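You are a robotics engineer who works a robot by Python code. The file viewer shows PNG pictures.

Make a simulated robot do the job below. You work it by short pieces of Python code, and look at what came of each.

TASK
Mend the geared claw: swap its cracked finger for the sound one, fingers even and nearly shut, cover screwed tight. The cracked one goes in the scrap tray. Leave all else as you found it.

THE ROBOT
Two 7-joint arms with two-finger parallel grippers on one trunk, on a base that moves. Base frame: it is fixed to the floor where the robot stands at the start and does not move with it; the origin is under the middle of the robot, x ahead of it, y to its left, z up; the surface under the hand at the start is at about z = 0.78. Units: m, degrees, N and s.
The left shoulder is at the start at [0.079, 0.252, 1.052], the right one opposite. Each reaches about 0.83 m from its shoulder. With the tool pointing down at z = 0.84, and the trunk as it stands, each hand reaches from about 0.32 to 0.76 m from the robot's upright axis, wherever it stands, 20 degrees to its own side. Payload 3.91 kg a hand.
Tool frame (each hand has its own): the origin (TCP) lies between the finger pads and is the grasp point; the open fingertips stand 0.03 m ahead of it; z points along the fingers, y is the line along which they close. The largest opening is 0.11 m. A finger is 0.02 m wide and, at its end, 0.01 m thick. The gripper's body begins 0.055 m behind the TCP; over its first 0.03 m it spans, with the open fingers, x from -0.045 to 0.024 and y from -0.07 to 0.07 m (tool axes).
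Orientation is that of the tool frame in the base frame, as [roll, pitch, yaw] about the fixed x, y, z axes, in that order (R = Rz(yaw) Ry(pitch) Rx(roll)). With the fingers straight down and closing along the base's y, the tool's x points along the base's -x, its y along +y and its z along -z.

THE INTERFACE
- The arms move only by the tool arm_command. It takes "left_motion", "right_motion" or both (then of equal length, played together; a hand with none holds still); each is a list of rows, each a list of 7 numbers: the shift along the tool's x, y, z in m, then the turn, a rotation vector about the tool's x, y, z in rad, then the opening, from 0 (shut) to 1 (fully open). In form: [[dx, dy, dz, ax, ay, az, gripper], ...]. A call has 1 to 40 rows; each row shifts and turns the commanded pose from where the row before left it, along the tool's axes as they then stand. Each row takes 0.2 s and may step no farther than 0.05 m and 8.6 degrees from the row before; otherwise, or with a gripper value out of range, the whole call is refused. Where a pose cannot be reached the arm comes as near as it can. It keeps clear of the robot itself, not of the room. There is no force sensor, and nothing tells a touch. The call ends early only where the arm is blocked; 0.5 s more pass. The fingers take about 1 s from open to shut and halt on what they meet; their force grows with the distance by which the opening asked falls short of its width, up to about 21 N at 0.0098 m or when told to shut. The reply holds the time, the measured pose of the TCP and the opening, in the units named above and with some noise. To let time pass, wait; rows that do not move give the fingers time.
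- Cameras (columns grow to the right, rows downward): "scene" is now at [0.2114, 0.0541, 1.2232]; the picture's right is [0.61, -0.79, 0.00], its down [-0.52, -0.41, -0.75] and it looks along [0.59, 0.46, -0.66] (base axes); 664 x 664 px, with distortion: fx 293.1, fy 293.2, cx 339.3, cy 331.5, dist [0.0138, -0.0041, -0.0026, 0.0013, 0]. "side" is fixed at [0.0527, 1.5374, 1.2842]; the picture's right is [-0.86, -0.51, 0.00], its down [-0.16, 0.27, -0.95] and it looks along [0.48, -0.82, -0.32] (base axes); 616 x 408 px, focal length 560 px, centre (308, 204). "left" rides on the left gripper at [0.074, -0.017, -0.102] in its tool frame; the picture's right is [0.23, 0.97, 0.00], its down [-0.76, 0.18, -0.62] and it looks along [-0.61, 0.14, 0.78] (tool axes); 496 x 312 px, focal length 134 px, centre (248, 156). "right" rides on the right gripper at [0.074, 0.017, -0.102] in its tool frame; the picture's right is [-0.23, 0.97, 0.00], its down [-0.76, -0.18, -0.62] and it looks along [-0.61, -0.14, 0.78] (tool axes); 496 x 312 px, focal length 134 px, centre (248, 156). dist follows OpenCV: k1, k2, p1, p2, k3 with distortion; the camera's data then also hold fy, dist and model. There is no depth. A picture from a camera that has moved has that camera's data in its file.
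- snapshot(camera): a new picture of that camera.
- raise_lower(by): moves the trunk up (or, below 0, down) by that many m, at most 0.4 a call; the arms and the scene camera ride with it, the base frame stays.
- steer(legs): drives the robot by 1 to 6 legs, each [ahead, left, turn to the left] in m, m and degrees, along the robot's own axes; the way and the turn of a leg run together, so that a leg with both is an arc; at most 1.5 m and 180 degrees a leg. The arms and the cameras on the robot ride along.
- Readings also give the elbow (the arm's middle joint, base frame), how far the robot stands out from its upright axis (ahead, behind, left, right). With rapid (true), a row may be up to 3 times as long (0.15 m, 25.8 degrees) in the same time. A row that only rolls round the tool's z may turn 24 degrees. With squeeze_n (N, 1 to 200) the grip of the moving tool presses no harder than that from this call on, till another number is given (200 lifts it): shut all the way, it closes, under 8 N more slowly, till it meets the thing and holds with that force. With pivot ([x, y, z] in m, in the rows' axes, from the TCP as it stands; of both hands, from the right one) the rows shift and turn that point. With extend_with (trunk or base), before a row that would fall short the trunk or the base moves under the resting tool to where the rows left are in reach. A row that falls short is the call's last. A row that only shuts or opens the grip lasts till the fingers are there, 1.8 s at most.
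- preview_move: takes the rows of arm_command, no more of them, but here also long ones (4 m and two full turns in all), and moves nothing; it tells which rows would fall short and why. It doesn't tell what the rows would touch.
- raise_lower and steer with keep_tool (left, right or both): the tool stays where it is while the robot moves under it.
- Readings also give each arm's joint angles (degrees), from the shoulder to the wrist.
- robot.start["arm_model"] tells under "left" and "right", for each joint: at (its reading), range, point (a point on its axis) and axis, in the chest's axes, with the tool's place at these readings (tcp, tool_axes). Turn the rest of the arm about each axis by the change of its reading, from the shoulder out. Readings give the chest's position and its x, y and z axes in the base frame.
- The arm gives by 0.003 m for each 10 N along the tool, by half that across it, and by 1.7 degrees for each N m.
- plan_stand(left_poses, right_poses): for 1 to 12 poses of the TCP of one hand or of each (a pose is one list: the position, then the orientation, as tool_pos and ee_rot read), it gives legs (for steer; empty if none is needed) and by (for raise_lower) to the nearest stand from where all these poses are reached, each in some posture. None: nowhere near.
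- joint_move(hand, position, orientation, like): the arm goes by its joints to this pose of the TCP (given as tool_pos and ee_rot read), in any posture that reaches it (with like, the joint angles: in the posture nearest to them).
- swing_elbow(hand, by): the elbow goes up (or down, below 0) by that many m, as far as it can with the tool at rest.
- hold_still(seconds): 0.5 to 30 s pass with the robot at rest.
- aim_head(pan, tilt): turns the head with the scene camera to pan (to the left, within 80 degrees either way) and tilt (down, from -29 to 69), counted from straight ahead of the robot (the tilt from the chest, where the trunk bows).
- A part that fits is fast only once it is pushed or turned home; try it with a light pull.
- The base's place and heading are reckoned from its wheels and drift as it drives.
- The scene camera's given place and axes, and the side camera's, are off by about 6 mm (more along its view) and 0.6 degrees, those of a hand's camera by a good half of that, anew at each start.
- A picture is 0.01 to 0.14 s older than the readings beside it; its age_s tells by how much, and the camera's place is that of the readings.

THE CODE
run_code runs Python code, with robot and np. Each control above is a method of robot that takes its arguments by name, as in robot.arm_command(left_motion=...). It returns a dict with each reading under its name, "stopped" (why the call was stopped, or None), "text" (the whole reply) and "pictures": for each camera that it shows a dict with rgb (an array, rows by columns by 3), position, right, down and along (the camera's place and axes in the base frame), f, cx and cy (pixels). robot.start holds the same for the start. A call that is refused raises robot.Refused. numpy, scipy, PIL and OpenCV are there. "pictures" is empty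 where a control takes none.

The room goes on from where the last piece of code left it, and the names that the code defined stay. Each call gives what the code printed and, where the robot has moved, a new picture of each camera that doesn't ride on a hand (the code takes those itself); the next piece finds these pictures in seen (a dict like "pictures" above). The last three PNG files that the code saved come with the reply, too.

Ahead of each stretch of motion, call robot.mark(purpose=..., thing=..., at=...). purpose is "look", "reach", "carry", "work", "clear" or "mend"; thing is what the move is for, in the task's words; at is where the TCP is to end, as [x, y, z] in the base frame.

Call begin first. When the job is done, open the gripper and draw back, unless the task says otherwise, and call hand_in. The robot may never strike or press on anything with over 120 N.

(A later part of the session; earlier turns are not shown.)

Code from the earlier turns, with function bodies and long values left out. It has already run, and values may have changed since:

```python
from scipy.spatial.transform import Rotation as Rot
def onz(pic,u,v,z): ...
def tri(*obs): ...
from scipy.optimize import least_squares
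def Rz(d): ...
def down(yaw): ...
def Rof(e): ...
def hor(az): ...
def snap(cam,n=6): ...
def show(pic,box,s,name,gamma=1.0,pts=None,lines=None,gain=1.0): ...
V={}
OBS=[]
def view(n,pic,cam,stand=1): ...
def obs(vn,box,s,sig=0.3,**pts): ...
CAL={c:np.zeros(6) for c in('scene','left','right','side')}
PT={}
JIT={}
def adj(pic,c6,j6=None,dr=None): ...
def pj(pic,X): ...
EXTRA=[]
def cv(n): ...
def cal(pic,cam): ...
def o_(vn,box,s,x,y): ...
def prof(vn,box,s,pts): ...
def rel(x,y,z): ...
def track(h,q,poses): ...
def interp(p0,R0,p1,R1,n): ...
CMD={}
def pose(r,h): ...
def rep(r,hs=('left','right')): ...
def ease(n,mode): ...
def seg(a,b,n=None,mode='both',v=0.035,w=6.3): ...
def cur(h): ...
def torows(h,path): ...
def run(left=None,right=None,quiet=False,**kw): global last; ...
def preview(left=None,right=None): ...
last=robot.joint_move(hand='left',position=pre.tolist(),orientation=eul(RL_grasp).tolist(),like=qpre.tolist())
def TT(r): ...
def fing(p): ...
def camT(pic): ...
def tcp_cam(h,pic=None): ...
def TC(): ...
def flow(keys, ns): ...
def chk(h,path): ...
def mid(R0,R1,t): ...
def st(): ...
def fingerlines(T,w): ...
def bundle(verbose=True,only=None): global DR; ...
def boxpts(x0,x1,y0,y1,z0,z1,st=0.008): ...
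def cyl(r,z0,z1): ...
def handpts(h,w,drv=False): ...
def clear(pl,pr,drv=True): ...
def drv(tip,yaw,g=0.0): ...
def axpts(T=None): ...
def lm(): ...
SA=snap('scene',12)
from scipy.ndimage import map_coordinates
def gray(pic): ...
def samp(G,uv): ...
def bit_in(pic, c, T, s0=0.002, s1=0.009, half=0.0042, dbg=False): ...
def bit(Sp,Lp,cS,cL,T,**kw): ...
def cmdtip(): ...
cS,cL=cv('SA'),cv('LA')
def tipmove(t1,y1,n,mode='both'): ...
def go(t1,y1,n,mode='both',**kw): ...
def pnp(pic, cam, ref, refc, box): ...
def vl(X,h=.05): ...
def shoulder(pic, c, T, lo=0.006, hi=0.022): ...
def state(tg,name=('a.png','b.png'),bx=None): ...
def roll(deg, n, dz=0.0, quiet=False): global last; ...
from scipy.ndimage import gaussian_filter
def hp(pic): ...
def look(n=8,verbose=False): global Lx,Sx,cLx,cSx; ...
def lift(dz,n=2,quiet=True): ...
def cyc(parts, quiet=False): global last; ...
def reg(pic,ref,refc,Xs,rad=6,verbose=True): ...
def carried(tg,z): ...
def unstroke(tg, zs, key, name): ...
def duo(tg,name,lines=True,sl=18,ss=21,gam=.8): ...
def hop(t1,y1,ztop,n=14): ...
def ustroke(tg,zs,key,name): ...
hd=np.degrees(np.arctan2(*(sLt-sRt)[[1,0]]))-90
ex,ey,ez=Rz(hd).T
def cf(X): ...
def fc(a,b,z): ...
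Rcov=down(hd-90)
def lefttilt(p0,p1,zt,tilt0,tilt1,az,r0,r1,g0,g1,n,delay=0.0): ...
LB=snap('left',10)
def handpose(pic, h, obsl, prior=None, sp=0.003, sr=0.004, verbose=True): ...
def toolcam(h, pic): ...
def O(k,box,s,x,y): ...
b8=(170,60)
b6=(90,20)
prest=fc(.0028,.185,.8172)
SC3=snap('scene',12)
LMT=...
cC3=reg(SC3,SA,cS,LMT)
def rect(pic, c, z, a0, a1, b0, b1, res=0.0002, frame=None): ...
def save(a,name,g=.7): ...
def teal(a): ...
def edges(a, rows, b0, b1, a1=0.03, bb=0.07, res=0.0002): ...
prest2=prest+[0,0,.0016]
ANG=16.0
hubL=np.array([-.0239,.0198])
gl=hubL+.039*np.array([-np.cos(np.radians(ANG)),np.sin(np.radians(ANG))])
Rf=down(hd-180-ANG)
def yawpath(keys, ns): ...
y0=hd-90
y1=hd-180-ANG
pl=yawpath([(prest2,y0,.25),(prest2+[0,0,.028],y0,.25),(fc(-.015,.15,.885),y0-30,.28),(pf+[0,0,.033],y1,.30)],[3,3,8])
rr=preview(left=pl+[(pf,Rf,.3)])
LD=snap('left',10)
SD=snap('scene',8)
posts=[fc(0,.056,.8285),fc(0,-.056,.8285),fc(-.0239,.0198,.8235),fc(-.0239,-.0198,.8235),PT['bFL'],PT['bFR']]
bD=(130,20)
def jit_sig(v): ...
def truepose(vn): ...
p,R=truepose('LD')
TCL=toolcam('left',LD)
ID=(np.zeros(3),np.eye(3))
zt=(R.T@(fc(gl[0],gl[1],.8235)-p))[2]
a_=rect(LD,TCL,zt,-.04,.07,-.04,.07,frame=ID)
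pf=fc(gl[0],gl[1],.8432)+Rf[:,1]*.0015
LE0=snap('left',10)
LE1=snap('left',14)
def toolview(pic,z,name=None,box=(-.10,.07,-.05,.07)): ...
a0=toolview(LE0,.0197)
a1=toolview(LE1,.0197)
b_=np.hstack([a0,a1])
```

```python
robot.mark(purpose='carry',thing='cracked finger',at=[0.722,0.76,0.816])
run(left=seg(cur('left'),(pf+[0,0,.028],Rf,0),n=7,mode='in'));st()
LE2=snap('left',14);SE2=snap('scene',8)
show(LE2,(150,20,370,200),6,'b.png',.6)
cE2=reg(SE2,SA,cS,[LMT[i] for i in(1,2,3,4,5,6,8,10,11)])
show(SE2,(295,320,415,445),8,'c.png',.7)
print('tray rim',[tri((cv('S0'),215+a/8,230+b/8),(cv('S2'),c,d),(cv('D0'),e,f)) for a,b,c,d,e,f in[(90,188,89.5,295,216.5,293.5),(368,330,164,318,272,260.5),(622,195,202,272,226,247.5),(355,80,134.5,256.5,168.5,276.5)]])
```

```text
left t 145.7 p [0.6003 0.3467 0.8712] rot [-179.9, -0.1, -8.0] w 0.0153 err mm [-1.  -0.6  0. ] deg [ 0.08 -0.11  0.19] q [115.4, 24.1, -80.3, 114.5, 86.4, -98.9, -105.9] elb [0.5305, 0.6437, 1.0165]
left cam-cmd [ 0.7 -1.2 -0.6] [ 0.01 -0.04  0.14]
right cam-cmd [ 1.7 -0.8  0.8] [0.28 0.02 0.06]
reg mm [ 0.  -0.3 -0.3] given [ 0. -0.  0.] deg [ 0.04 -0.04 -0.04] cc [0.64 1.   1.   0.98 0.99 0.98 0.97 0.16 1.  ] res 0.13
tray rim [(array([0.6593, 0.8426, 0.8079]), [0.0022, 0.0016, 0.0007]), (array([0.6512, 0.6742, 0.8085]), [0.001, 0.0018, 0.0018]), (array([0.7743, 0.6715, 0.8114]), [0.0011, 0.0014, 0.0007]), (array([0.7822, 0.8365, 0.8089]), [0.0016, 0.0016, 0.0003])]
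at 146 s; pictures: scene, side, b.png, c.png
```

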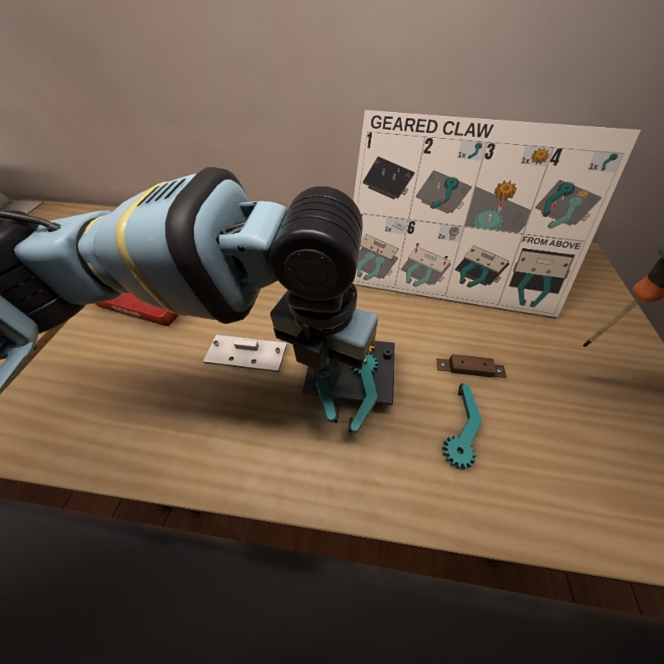

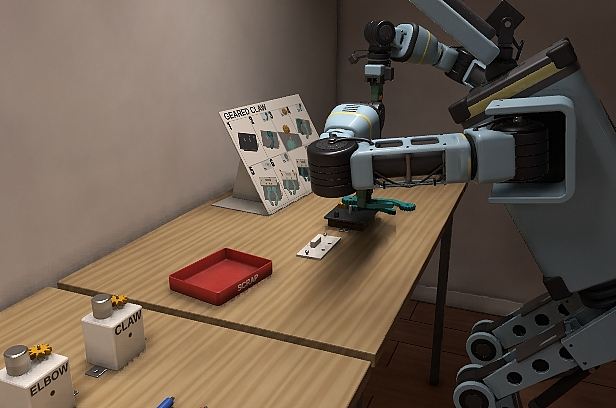

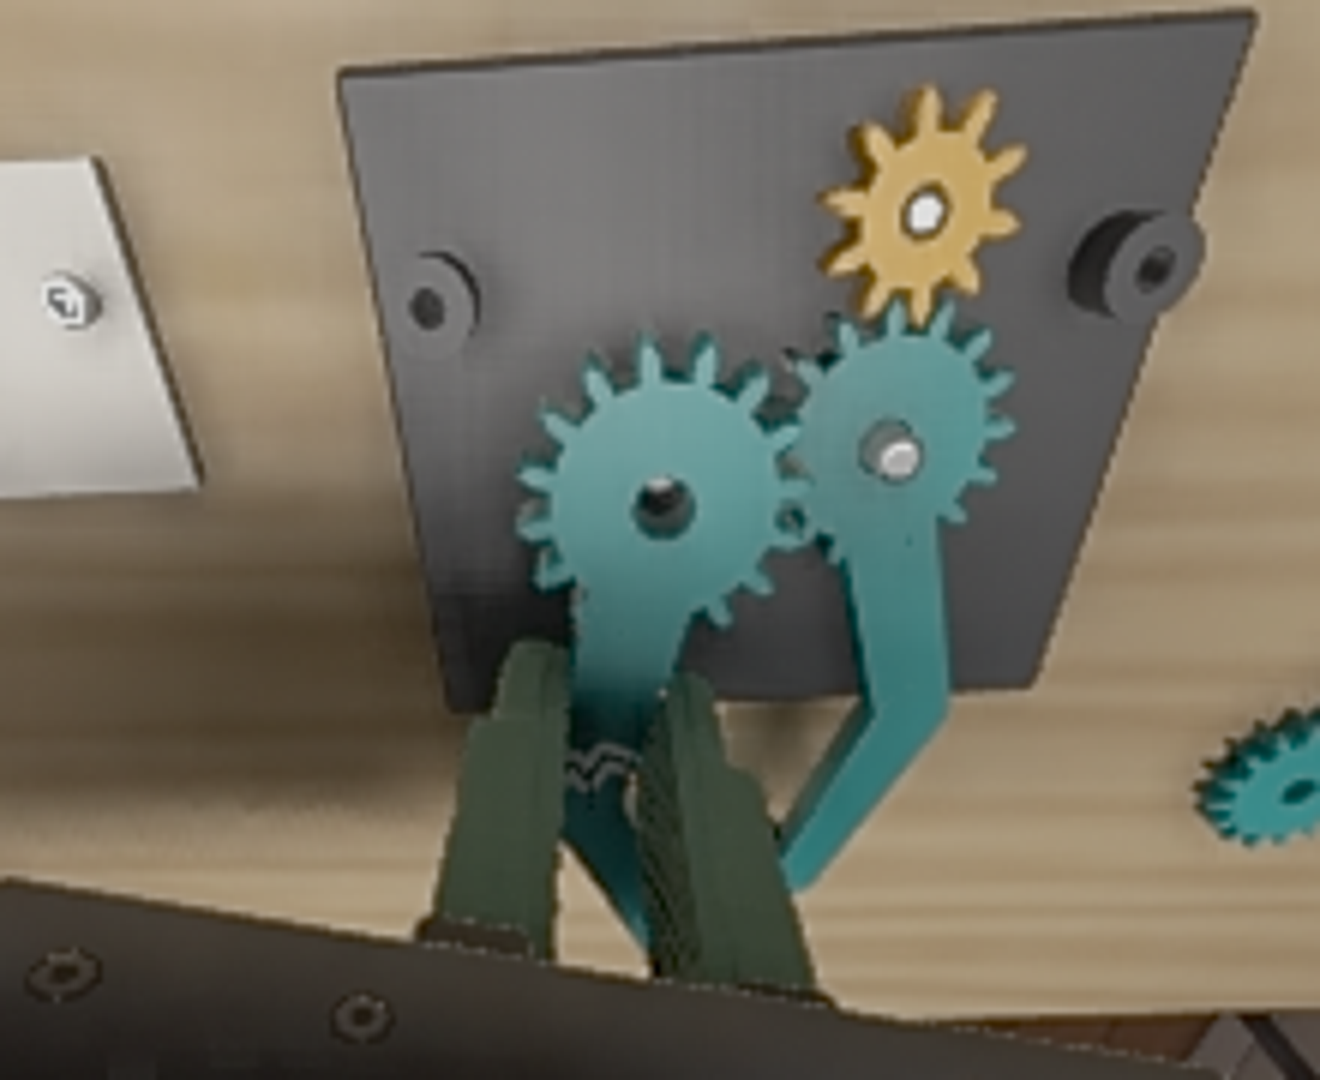

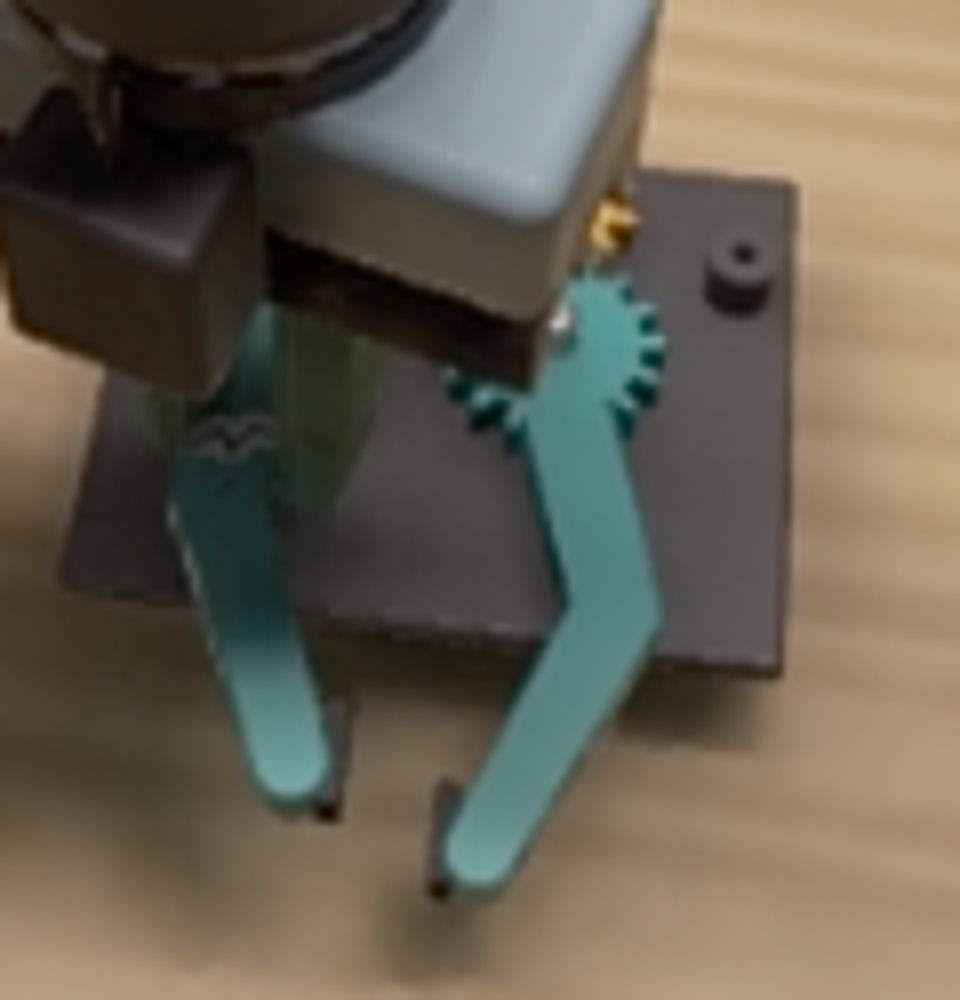

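```python
ytr=-92.5;Rtr=down(ytr);ptr=np.array([.7158,.752,.8170])-Rtr@np.array([-.002,.009,0])
yf=hd-180-ANG
pl=yawpath([(CMD['left'][0],yf,0),(CMD['left'][0]+[0,.02,.014],yf+4,0),(np.r_[ptr[:2]-[.012,.04],.88],ytr-8,0),(np.r_[ptr[:2],.845],ytr,0),(ptr,ytr,0)],[2,13,3,3])
chk('left',pl);rr=preview(left=pl);assert 'every row' in rr['text']
robot.mark(purpose='carry',thing='cracked finger',at=ptr.tolist())
try: run(left=pl)
except robot.Refused as e: print(e);run(left=pl,rapid=True)
st()
LF=snap('left',6);SF=snap('scene',14);show(LF,(90,0,420,230),4,'a.png',.6)
cF=reg(SF,SA,cS,[LMT[i] for i in(0,1,2,3,4,5,6,8,10,11)])
a_=rect(SF,cF,.7925,-.16,.0,-.23,-.12);save(a_,'b.png')
```

```text
left 21 max step 0.034 8.1
every row is in reach
left t 150.4 p [0.7069 0.7551 0.8161] rot [179.9, -0.1, 87.5] w 0.0152 err mm [ 0.   0.7 -0.9] deg [ 0.1 -0.1 -0. ] q [108.9, 56.7, -75.9, 75.7, 81.9, -90.3, -82.0] elb [0.3998, 0.7809, 1.0077]
left cam-cmd [1.1 0.3 0.2] [ 0.12 -0.15  0.  ]
right cam-cmd [ 1.7 -0.9  0.8] [0.28 0.03 0.06]
reg mm [-0.1 -0.  -0.1] given [ 0.  0. -0.] deg [ 0.   -0.02 -0.02] cc [1.   0.76 1.   1.   0.98 0.98 0.99 0.99 1.   1.  ] res 0.18
at 150 s; pictures: scene, side, a.png, b.png
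```

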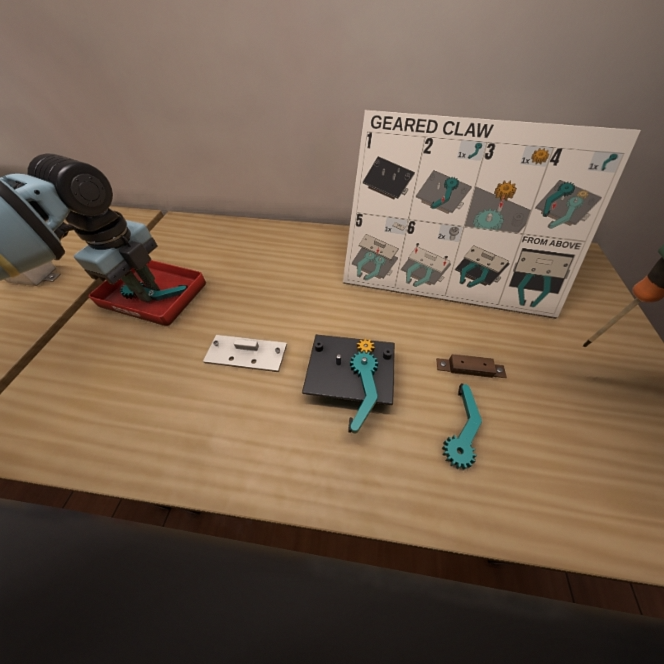

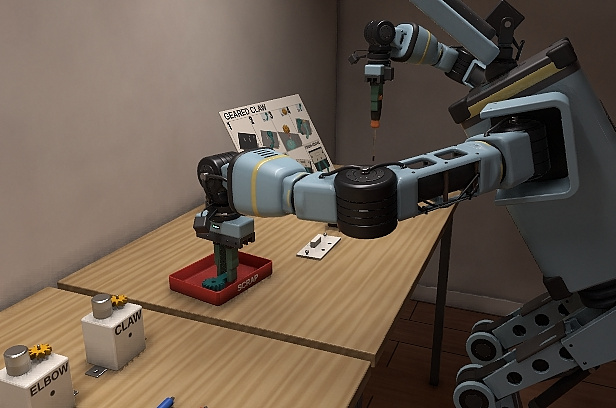

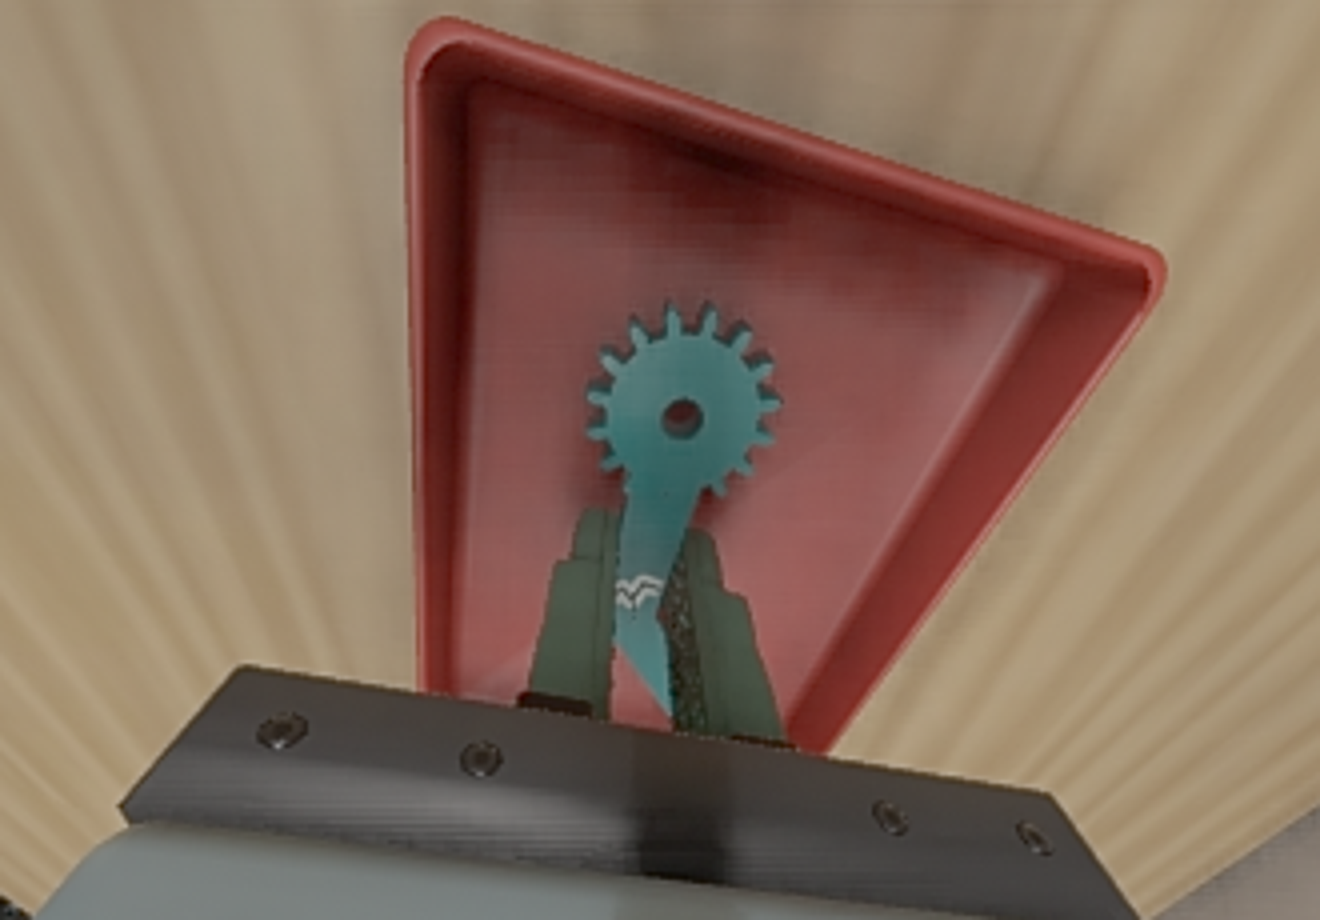

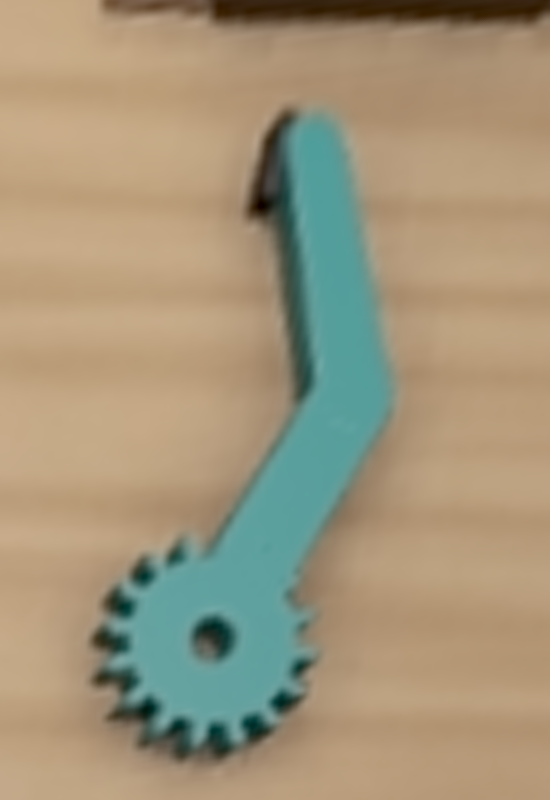

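```python
ysp=hd-30.3;Rsp=down(ysp);gs=np.array([-.1277,-.1626])+.0393*np.array([np.cos(np.radians(30.3)),-np.sin(np.radians(30.3))]);psp=fc(gs[0],gs[1],.8132)
pl=yawpath([(ptr,ytr,.27),(ptr+[0,0,.04],ytr,.28),(ptr+[-.015,-.07,.075],ytr+8,.29),(fc(gs[0]+.005,gs[1]+.05,.89),ysp-5,.30),(psp+[0,0,.033],ysp,.30)],[2,3,13,4])
chk('left',pl);clear(pl,[cur('right')]);rr=preview(left=pl+[(psp,Rsp,.3)]);print([(round(cf(p)[1],2),round(p[2],3)) for p,R,g in pl])
assert 'every row' in rr['text']
robot.mark(purpose='clear',thing='cracked finger',at=(ptr+[0,0,.04]).tolist())
run(left=[(ptr,Rtr,.27)],quiet=True)
robot.mark(purpose='reach',thing='sound finger',at=psp.tolist())
run(left=pl);st()
LG=snap('left',12);SG=snap('scene',6)
toolview(LG,.0197+.033,'a.png');show(SG,(80,240,220,340),7,'b.png',.7)
```

```text
left 22 max step 0.0477 5.4
clearance mm [616, 615, 603, 577, 547, 517, 481, 442, 400, 356, 311, 266, 223, 184, 148, 118, 94, 76, 61, 49, 40, 39]
every row is in reach
[(np.float64(0.42), np.float64(0.833)), (np.float64(0.42), np.float64(0.857)), (np.float64(0.41), np.float64(0.873)), (np.float64(0.38), np.float64(0.886)), (np.float64(0.35), np.float64(0.892)), (np.float64(0.32), np.float64(0.892)), (np.float64(0.29), np.float64(0.892)), (np.float64(0.25), np.float64(0.892)), (np.float64(0.21), np.float64(0.892)), (np.float64(0.16), np.float64(0.892)), (np.float64(0.12), np.float64(0.892)), (np.float64(0.07), np.float64(0.892)), (np.float64(0.03), np.float64(0.891)), (np.float64(-0.01), np.float64(0.891)), (np.float64(-0.05), np.float64(0.891)), (np.float64(-0.08), np.float64(0.891)), (np.float64(-0.11), np.float64(0.89)), (np.float64(-0.13), np.float64(0.89)), (np.float64(-0.15), np.float64(0.883)), (np.float64(-0.17), np.float64(0.868)), (np.float64(-0.18), np.float64(0.853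)), (np.float64(-0.18), np.float64(0.846))]
left t 156.2 p [0.598  0.1333 0.8469] rot [-179.9, 0.1, 157.5] w 0.0323 err mm [-0.4 -0.1  0.7] deg [-0.13 -0.05 -0.01] q [117.5, -11.8, -86.9, 84.6, 84.2, -93.5, 66.2] elb [0.5622, 0.4388, 1.0207]
left cam-cmd [-1.3  0.2  1.2] [-0.15 -0.14 -0.  ]
right cam-cmd [ 0.5 -0.2  0.8] [ 0.14 -0.03  0.09]
at 156 s; pictures: scene, side, a.png, b.png
```

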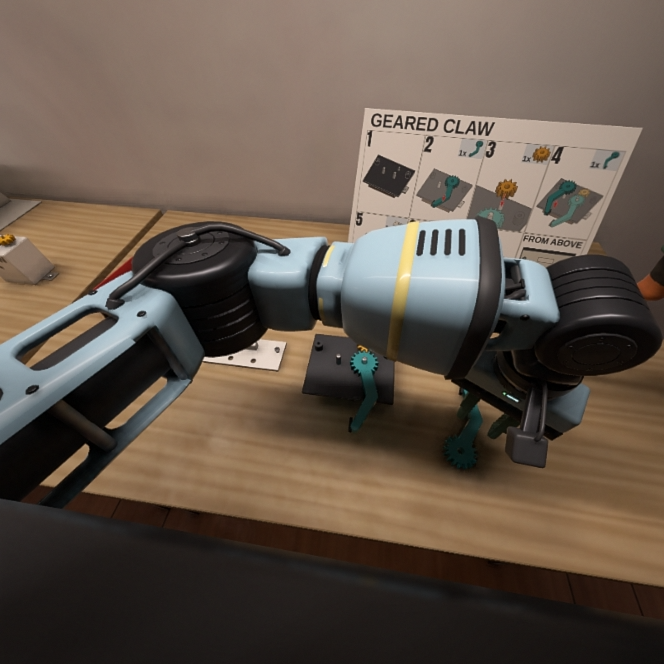

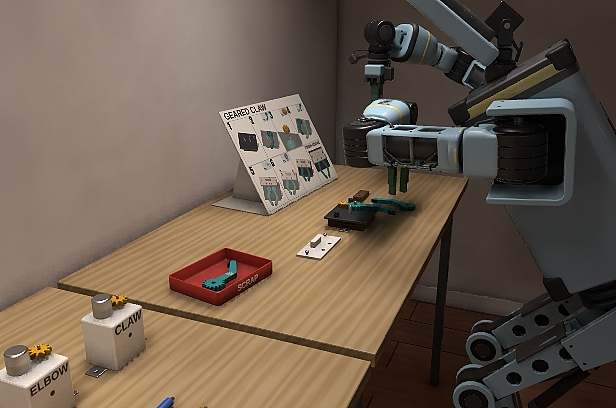

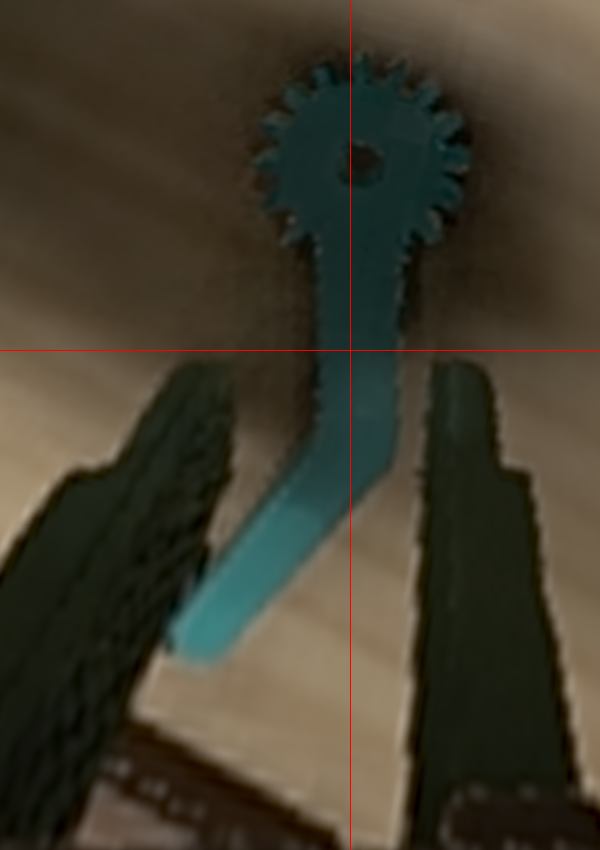

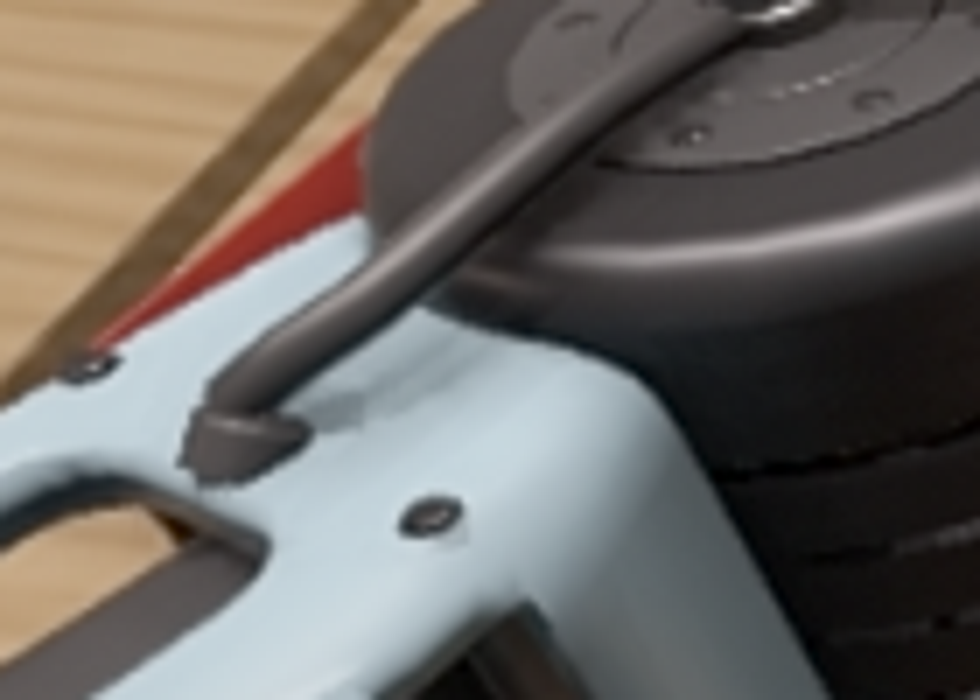

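```python
def tealv(pic,z,box=(-.03,.07,-.035,.035),res=.0002):
    a=rect(pic,TCL,z,*box,res=res,frame=ID);t=teal(a);return t
REFT=tealv(LF,.0197);REFT=np.clip((REFT-np.median(REFT[:20]))/(np.median(REFT[230:260,160:190])-np.median(REFT[:20])),0,1)
xs=.07-np.arange(REFT.shape[0])*.0002;ys=.035-np.arange(REFT.shape[1])*.0002;YY,XX=np.meshgrid(ys,xs)
MSK=((XX-.0393)**2+YY**2<.027**2)&((XX-.0393)**2+YY**2>.006**2)|((XX>.0165)&(XX<.03)&(np.abs(YY)<.014))
def hole_fit(pic,z,g=(.0393,0)):
    # gear centre from its root circle and tooth phase, in the tool frame
    a=rect(pic,TCL,z,.0,.08,-.04,.04,frame=ID);t=teal(a);return t
def match(pic,z,x0=(0,0,0,0),msk=None):
    msk=MSK if msk is None else msk
    T=np.stack([XX[msk],YY[msk]],1)[::3];r0=REFT[msk][::3];r0=(r0-r0.mean())/r0.std()
    I=gaussian_filter(teal(pic['img']),0.3);I=np.clip(I,np.percentile(I,30),None)
    def f(x):
        q=(T-[.0393,0])@Rz(np.degrees(x[2]))[:2,:2].T+[.0393,0]+x[:2]
        v=samp(I,pj(TCL,np.c_[q,np.full(len(q),z+x[3])]));return np.r_[(v-v.mean())/v.std()-r0,x[3]/.0002]
    s=least_squares(f,np.array(x0,float),x_scale=[.001,.001,.02,.001],diff_step=None)
    print('hub shift mm',(s.x[:2]*1e3).round(2),'turn deg %.2f'%np.degrees(s.x[2]),'dz mm %.2f'%(s.x[3]*1e3),'rms %.2f'%np.sqrt(np.mean(s.fun**2)));return s.x
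match(LF,.0197);match(LE1,.0197);match(LE2,.0197)
m=match(LG,.0527,(-.002,-.002,0,0))
```

```text
hub shift mm [-0.54  0.28] turn deg -0.03 dz mm 1.83 rms 0.17
hub shift mm [-0.29 -0.55] turn deg 0.30 dz mm -0.92 rms 0.74
hub shift mm [ 0.65 -0.45] turn deg -1.06 dz mm -3.56 rms 0.70
hub shift mm [-2.04 -2.06] turn deg 0.48 dz mm -0.68 rms 0.28
at 156 s; pictures: none, as the robot has not moved
```

```python
ysp2=ysp-0.4;Rsp=down(ysp2);psp2=psp+down(ysp)@np.array([-.0019,-.0018,0])
robot.mark(purpose='reach',thing='sound finger',at=psp2.tolist())
run(left=seg(cur('left'),(psp2,Rsp,.25),n=4));LH0=snap('left',8)
run(left=[(psp2,Rsp,0.0)]);st();LH1=snap('left',12)
a0=toolview(LE1,.0197);a1=toolview(LH1,.0197)*1.6;b_=np.hstack([a0,a1]);b_[350]=[255,0,0];b_[153]=[255,0,0];b_[:,350]=[255,0,0];b_[:,950]=[255,0,0];save(b_,'a.png')
```

```text
left t 157.5 p [0.5991 0.1312 0.8135] rot [-179.8, 0.0, 157.0] w 0.0273 err mm [-0.3  0.2  0.3] deg [-0.18  0.08 -0.11] q [114.4, -12.1, -89.6, 83.2, 81.3, -91.0, 64.8] elb [0.5578, 0.4394, 0.9986]
left t 158.0 p [0.5992 0.1312 0.8133] rot [-179.8, 0.0, 157.0] w 0.0154 err mm [-0.2  0.2  0.1] deg [-0.18  0.08 -0.11] q [114.4, -12.1, -89.6, 83.2, 81.3, -91.0, 64.8] elb [0.5578, 0.4394, 0.9986]
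left cam-cmd [ 0.5 -0.4  1.2] [-0.23 -0.14 -0.03]
right cam-cmd [ 0.5 -0.3  0.7] [ 0.14 -0.03  0.1 ]
at 158 s; pictures: scene, side, a.png
```

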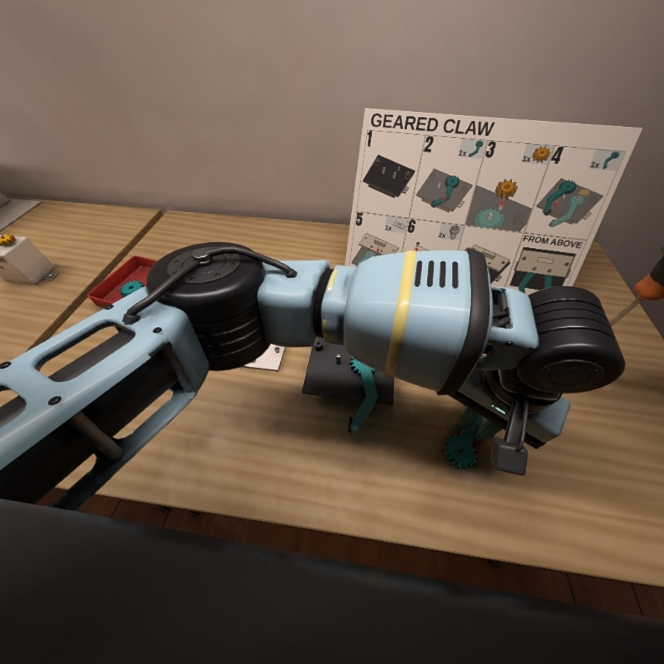

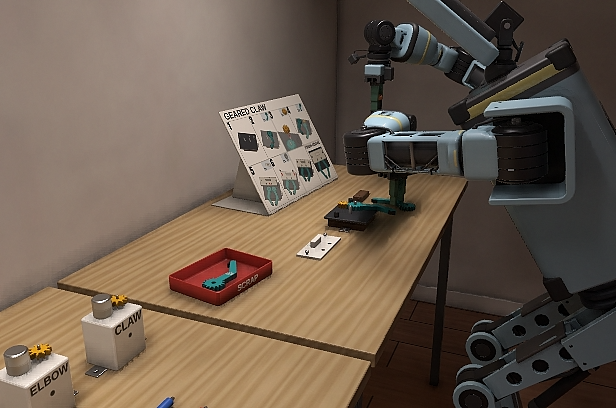

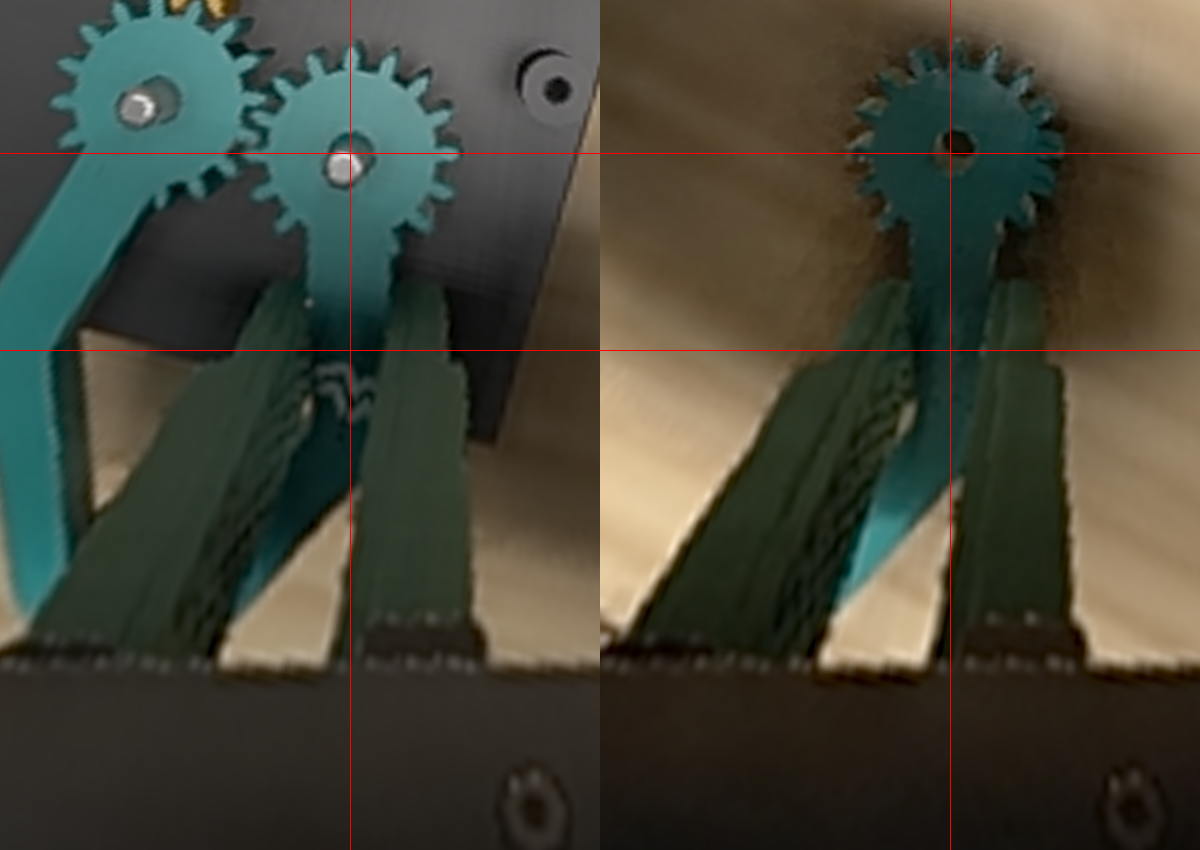

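```python
hov=pf+[0,0,.028]
pl=yawpath([(psp2,ysp2,0),(psp2+[0,0,.03],ysp2,0),(fc(gs[0]+.005,gs[1]+.03,.885),ysp2-30,0),(np.r_[hov[:2]-.015*ey[:2],.886],yf+12,0),(hov,yf,0)],[3,3,10,3])
chk('left',pl);clear(pl,[cur('right')]);rr=preview(left=pl);assert 'every row' in rr['text']
robot.mark(purpose='carry',thing='sound finger',at=pf.tolist())
run(left=pl,rapid=True);st()
LI=snap('left',14);SI=snap('scene',8)
show(LI,(150,20,370,200),6,'b.png',.6)
def shifts(pic,ref,U,rad=6,rng=3):
    from scipy.ndimage import spline_filter
    from scipy.optimize import minimize
    gx,gy=np.meshgrid(np.arange(-rad,rad+.1,.5),np.arange(-rad,rad+.1,.5));m=gx**2+gy**2<=rad**2;off=np.stack([gx[m],gy[m]],1);out=[]
    As,Bs=spline_filter(hp(ref)),spline_filter(hp(pic))
    def sp(G,uv): return map_coordinates(G,[uv[...,1]-.5,uv[...,0]-.5],order=3,mode='nearest',prefilter=False)
    for u in np.array(U,float):
        a=sp(As,u+off);a=(a-a.mean())/np.linalg.norm(a-a.mean())
        def c(d): b=sp(Bs,u+d+off);b=b-b.mean();return -a@b/np.linalg.norm(b)
        d0=min([np.array([i,j],float) for i in range(-rng,rng+1) for j in range(-rng,rng+1)],key=c)
        s=minimize(c,d0,method='Nelder-Mead',options=dict(xatol=.01,fatol=1e-5,initial_simplex=d0+np.array([[0,0],[.5,0],[0,.5]])));out.append(np.r_[s.x,-s.fun])
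    return np.array(out)
def rigid(pic,ref,U,Z,about,rad=6,sz=.002,label='',tilt=.002):
    # motion, in the tool frame, of a body whose points show at U in ref and lie at tool depths Z
    d=shifts(pic,ref,U,rad);X=np.array([onz(TCL,u,v,z) for (u,v),z in zip(U,Z)]);w=np.clip((d[:,2]-.6)/.35,.01,1)
    def f(x): return np.r_[((pj(TCL,(X-about)@Rot.from_rotvec(x[3:]).as_matrix().T+about+x[:3])-U-d[:,:2])*w[:,None]).ravel()/.12,x[2]/sz,x[3:5]/tilt]
    s=least_squares(f,np.zeros(6),x_scale=.001,loss='soft_l1')
    print(label,'shift mm',(s.x[:3]*1e3).round(2),'turn deg',np.degrees(s.x[3:]).round(2),'cc',d[:,2].round(2),'res',np.abs(s.fun[:-3]*.12).max().round(2));return s.x
def px(box,s,pts): return np.array([(box[0]+x/s,box[1]+y/s) for x,y in pts])
UG=px((150,20),6,[(545,470),(555,410),(605,375),(675,355),(740,375),(545,545),(735,595),(665,508)]);HUB=np.array([.0393,0,.0197])
UW=px((150,20),6,[(428,308),(1155,265),(925,213),(897,457),(338,72),(1255,12),(1030,686),(875,712),(947,708),(990,400),(990,130)]);ZW=.8712-np.array([.826,.826,.8238,.832,.811,.811,.811,.8235,.8235,.8235,.8235])
xg=rigid(LI,LE2,UG,[.0197]*8,HUB,label='gear in hand')
xw=rigid(LI,LE2,UW,ZW,HUB+[0,0,.028],label='claw')
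```

```text
left 19 max step 0.0218 14.6
clearance mm [51, 43, 37, 39, 47, 59, 70, 85, 101, 119, 138, 156, 174, 190, 202, 211, 218, 223, 225]
every row is in reach
left t 162.3 p [0.6014 0.348  0.871 ] rot [179.7, 0.0, -7.9] w 0.0153 err mm [ 0.1  0.7 -0.2] deg [-0.3   0.04  0.29] q [117.4, 24.5, -82.7, 114.4, 87.7, -96.3, -105.9] elb [0.5315, 0.6452, 1.0286]
left cam-cmd [0.2 0.6 0.3] [-0.26  0.05  0.18]
right cam-cmd [ 0.5 -0.4  0.7] [ 0.14 -0.03  0.09]
gear in hand shift mm [ 0.16 -0.29  1.09] turn deg [-0.01 -0.   -0.3 ] cc [0.98 0.97 0.97 0.97 0.98 0.97 0.98 0.94] res 0.31
claw shift mm [-0.06 -0.67 -0.15] turn deg [0.25 0.06 0.06] cc [0.95 0.99 0.99 0.96 0.99 1.   1.   0.99 0.99 0.95 0.99] res 0.21
at 162 s; pictures: scene, side, b.png
```

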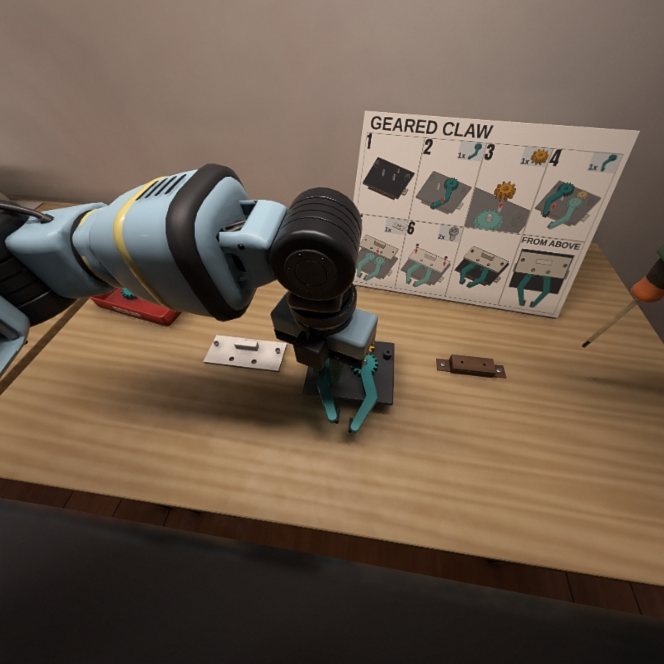

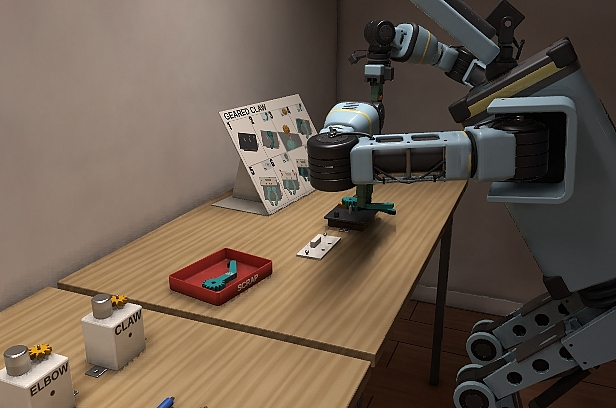

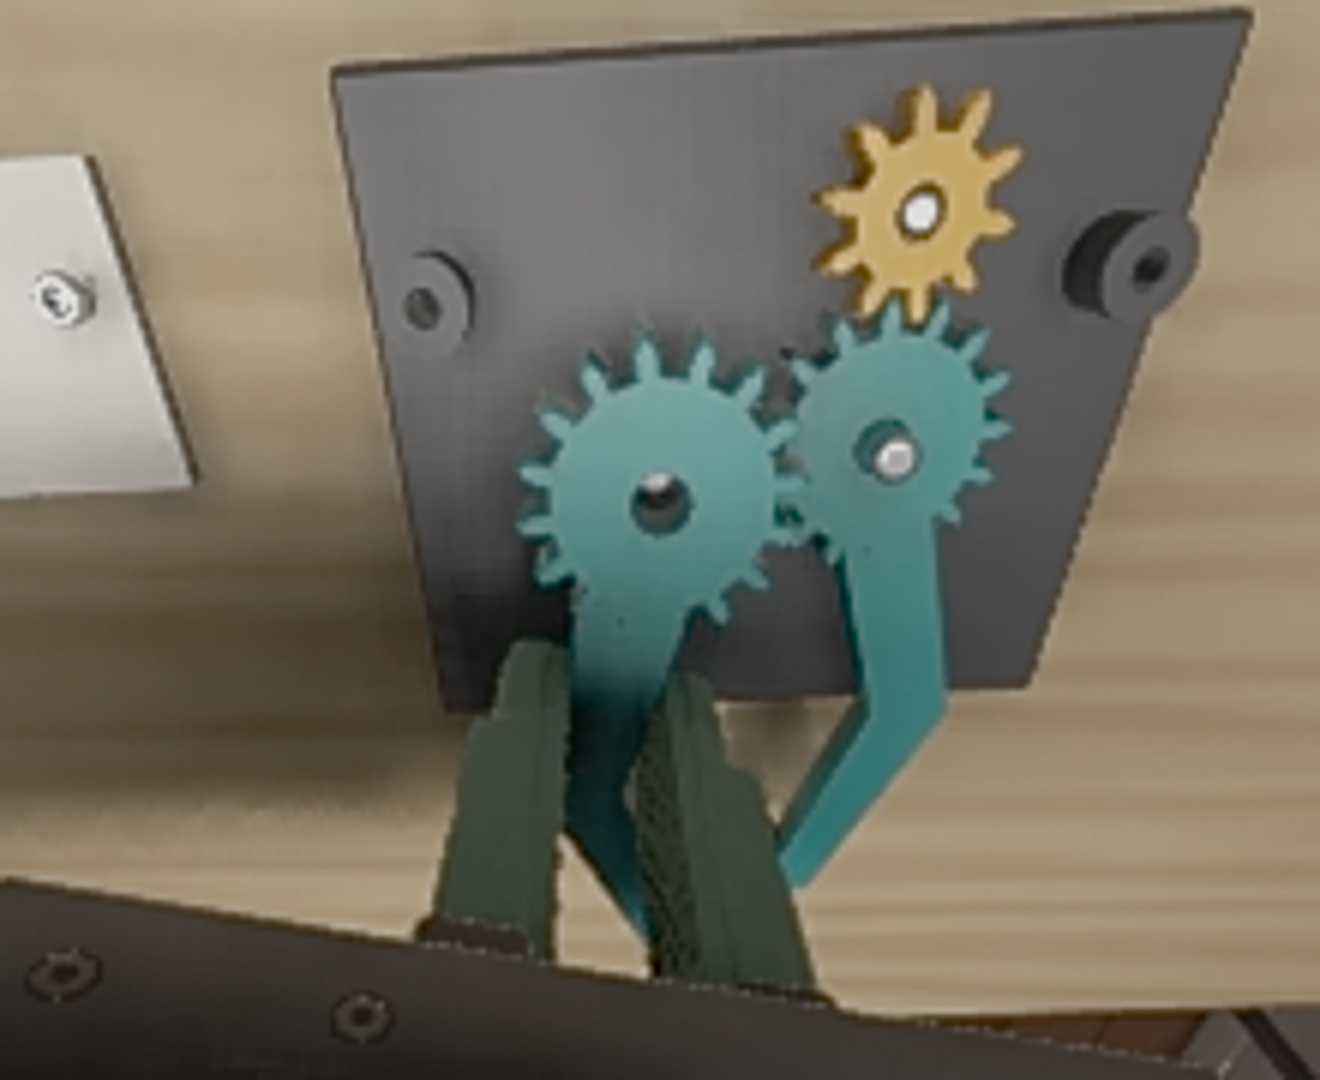

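```python
from scipy.ndimage import spline_filter
def warpfit(pic,ref,U,Z,about,x0,rad=6,label='',tilt=.003,sz=.01):
    # direct fit of a body's motion in the tool frame; patches are flat at their depths
    gx,gy=np.meshgrid(np.arange(-rad,rad+.1,.7),np.arange(-rad,rad+.1,.7));m=gx**2+gy**2<=rad**2;off=np.stack([gx[m],gy[m]],1)
    As,Bs=spline_filter(hp(ref)),spline_filter(hp(pic))
    def sp(G,uv): return map_coordinates(G,[uv[...,1]-.5,uv[...,0]-.5],order=3,mode='nearest',prefilter=False)
    uv=np.array(U)[:,None]+off[None];d=((uv[...,0:1]-TCL['cx'])/TCL['f'])*TCL['right']+((uv[...,1:2]-TCL['cy'])/TCL['f'])*TCL['down']+TCL['along']
    X=TCL['position']+d*((np.array(Z)[:,None]-TCL['position'][2])/d[...,2])[...,None]
    def nz(a): a=a-a.mean(1,keepdims=True);return a/np.linalg.norm(a,axis=1,keepdims=True)
    A=nz(sp(As,uv));x0=np.array(x0,float)
    def B(x): return nz(sp(Bs,pj(TCL,((X-about)@Rot.from_rotvec(x[3:]).as_matrix().T+about+x[:3]).reshape(-1,3))).reshape(A.shape))
    def f(x): return np.r_[(B(x)-A).ravel()*8,(x[2]-x0[2])/sz,x[3:5]/tilt]
    best=None
    for dx in(-.0012,0,.0012):
        for dy in(-.0012,0,.0012):
            s=least_squares(f,x0+[dx,dy,0,0,0,0],x_scale=[.001]*3+[.01]*3,max_nfev=30)
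            if best is None or s.cost<best.cost: best=s
    s=best;print(label,'shift mm',(s.x[:3]*1e3).round(2),'turn deg',np.degrees(s.x[3:]).round(2),'cc',(B(s.x)*A).sum(1).round(2));return s.x
UW1=px((150,20),6,[(390,336),(1277,288),(998,222),(958,513),(280,47),(1094,752),(910,792),(1000,787),(1075,440),(1075,115)]);ZW1=.8432-np.array([.826,.826,.8238,.832,.811,.811,.8235,.8235,.8235,.8235])
x2=warpfit(LE2,LE1,UW1,ZW1,HUB,[0,0,.028,0,0,0],label='claw at old hover')
xw=warpfit(LI,LE1,UW1,ZW1,HUB,[0,0,.028,0,0,0],label='claw now')
xg0=warpfit(LE2,LE1,UG[:7],[.0197]*7,HUB,[0]*6,label='old gear lifted',sz=.001)
xg=warpfit(LI,LE1,UG[:7],[.0197]*7,HUB,[0]*6,label='new gear',sz=.001)
xg2=warpfit(LI,LE2,UG,[.0197]*8,HUB,[0]*6,label='new gear vs old lifted',sz=.001)
```

```text
claw at old hover shift mm [ 0.1   0.17 27.55] turn deg [-0.12 -0.2   0.03] cc [0.98 0.98 0.97 0.93 0.98 0.89 0.9  0.7  0.95 0.98]
claw now shift mm [ 0.05 -0.5  27.5 ] turn deg [ 0.08 -0.13  0.14] cc [0.9  0.99 0.97 0.92 0.97 0.88 0.93 0.82 0.96 0.99]
old gear lifted shift mm [ 0.07 -0.05 -0.19] turn deg [-0.01 -0.   -0.02] cc [0.95 0.84 0.9  0.97 0.95 0.94 0.98]
new gear shift mm [ 0.22 -0.34  0.94] turn deg [-0.01 -0.   -0.33] cc [0.94 0.79 0.92 0.95 0.94 0.97 0.95]
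new gear vs old lifted shift mm [ 0.16 -0.3   0.96] turn deg [-0.01  0.   -0.31] cc [0.98 0.97 0.97 0.97 0.98 0.96 0.98 0.92]
at 162 s; pictures: none, as the robot has not moved
```

```python
p,R,g=cur('left');hubw=p+R@HUB
Rf2=R@Rz(0.45);pn_=hubw+R@np.array([-.0002,-.0002,0])-Rf2@HUB
robot.mark(purpose='carry',thing='sound finger onto its pin',at=(pn_-[0,0,.0268]).tolist())
run(left=[(pn_-[0,0,.002],Rf2,0)]+seg((pn_-[0,0,.002],Rf2,0),(pn_-[0,0,.017],Rf2,0),n=5,mode='lin'));st()
LJ=snap('left',12)
xw=warpfit(LJ,LE1,UW1,ZW1,HUB,[0,0,.0105,0,0,0],label='claw now')
xg=warpfit(LJ,LI,UG[:7],[.0206]*7,HUB,[0]*6,label='gear in hand',sz=.001)
show(LJ,(150,20,370,200),6,'b.png',.6)
```

```text
left t 163.9 p [0.6015 0.3464 0.855 ] rot [179.9, -0.1, -8.7] w 0.0153 err mm [ 0.4 -1.4  0.8] deg [-0.11 -0.08 -0.06] q [117.7, 24.8, -85.0, 114.6, 86.7, -94.4, -106.6] elb [0.5323, 0.6455, 1.0225]
left cam-cmd [-0.3 -0.6  0.1] [-0.2  -0.08 -0.18]
right cam-cmd [ 0.5 -0.5  0.7] [ 0.14 -0.03  0.1 ]
claw now shift mm [ 0.06 -0.26 11.47] turn deg [ 0.08 -0.03 -0.63] cc [0.95 0.99 0.99 0.97 0.99 0.96 0.98 0.96 0.98 0.99]
gear in hand shift mm [-0.01 -0.04 -0.  ] turn deg [-0.01  0.    0.02] cc [0.97 0.94 0.99 0.98 0.92 0.98 0.99]
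at 164 s; pictures: scene, side, b.png
```

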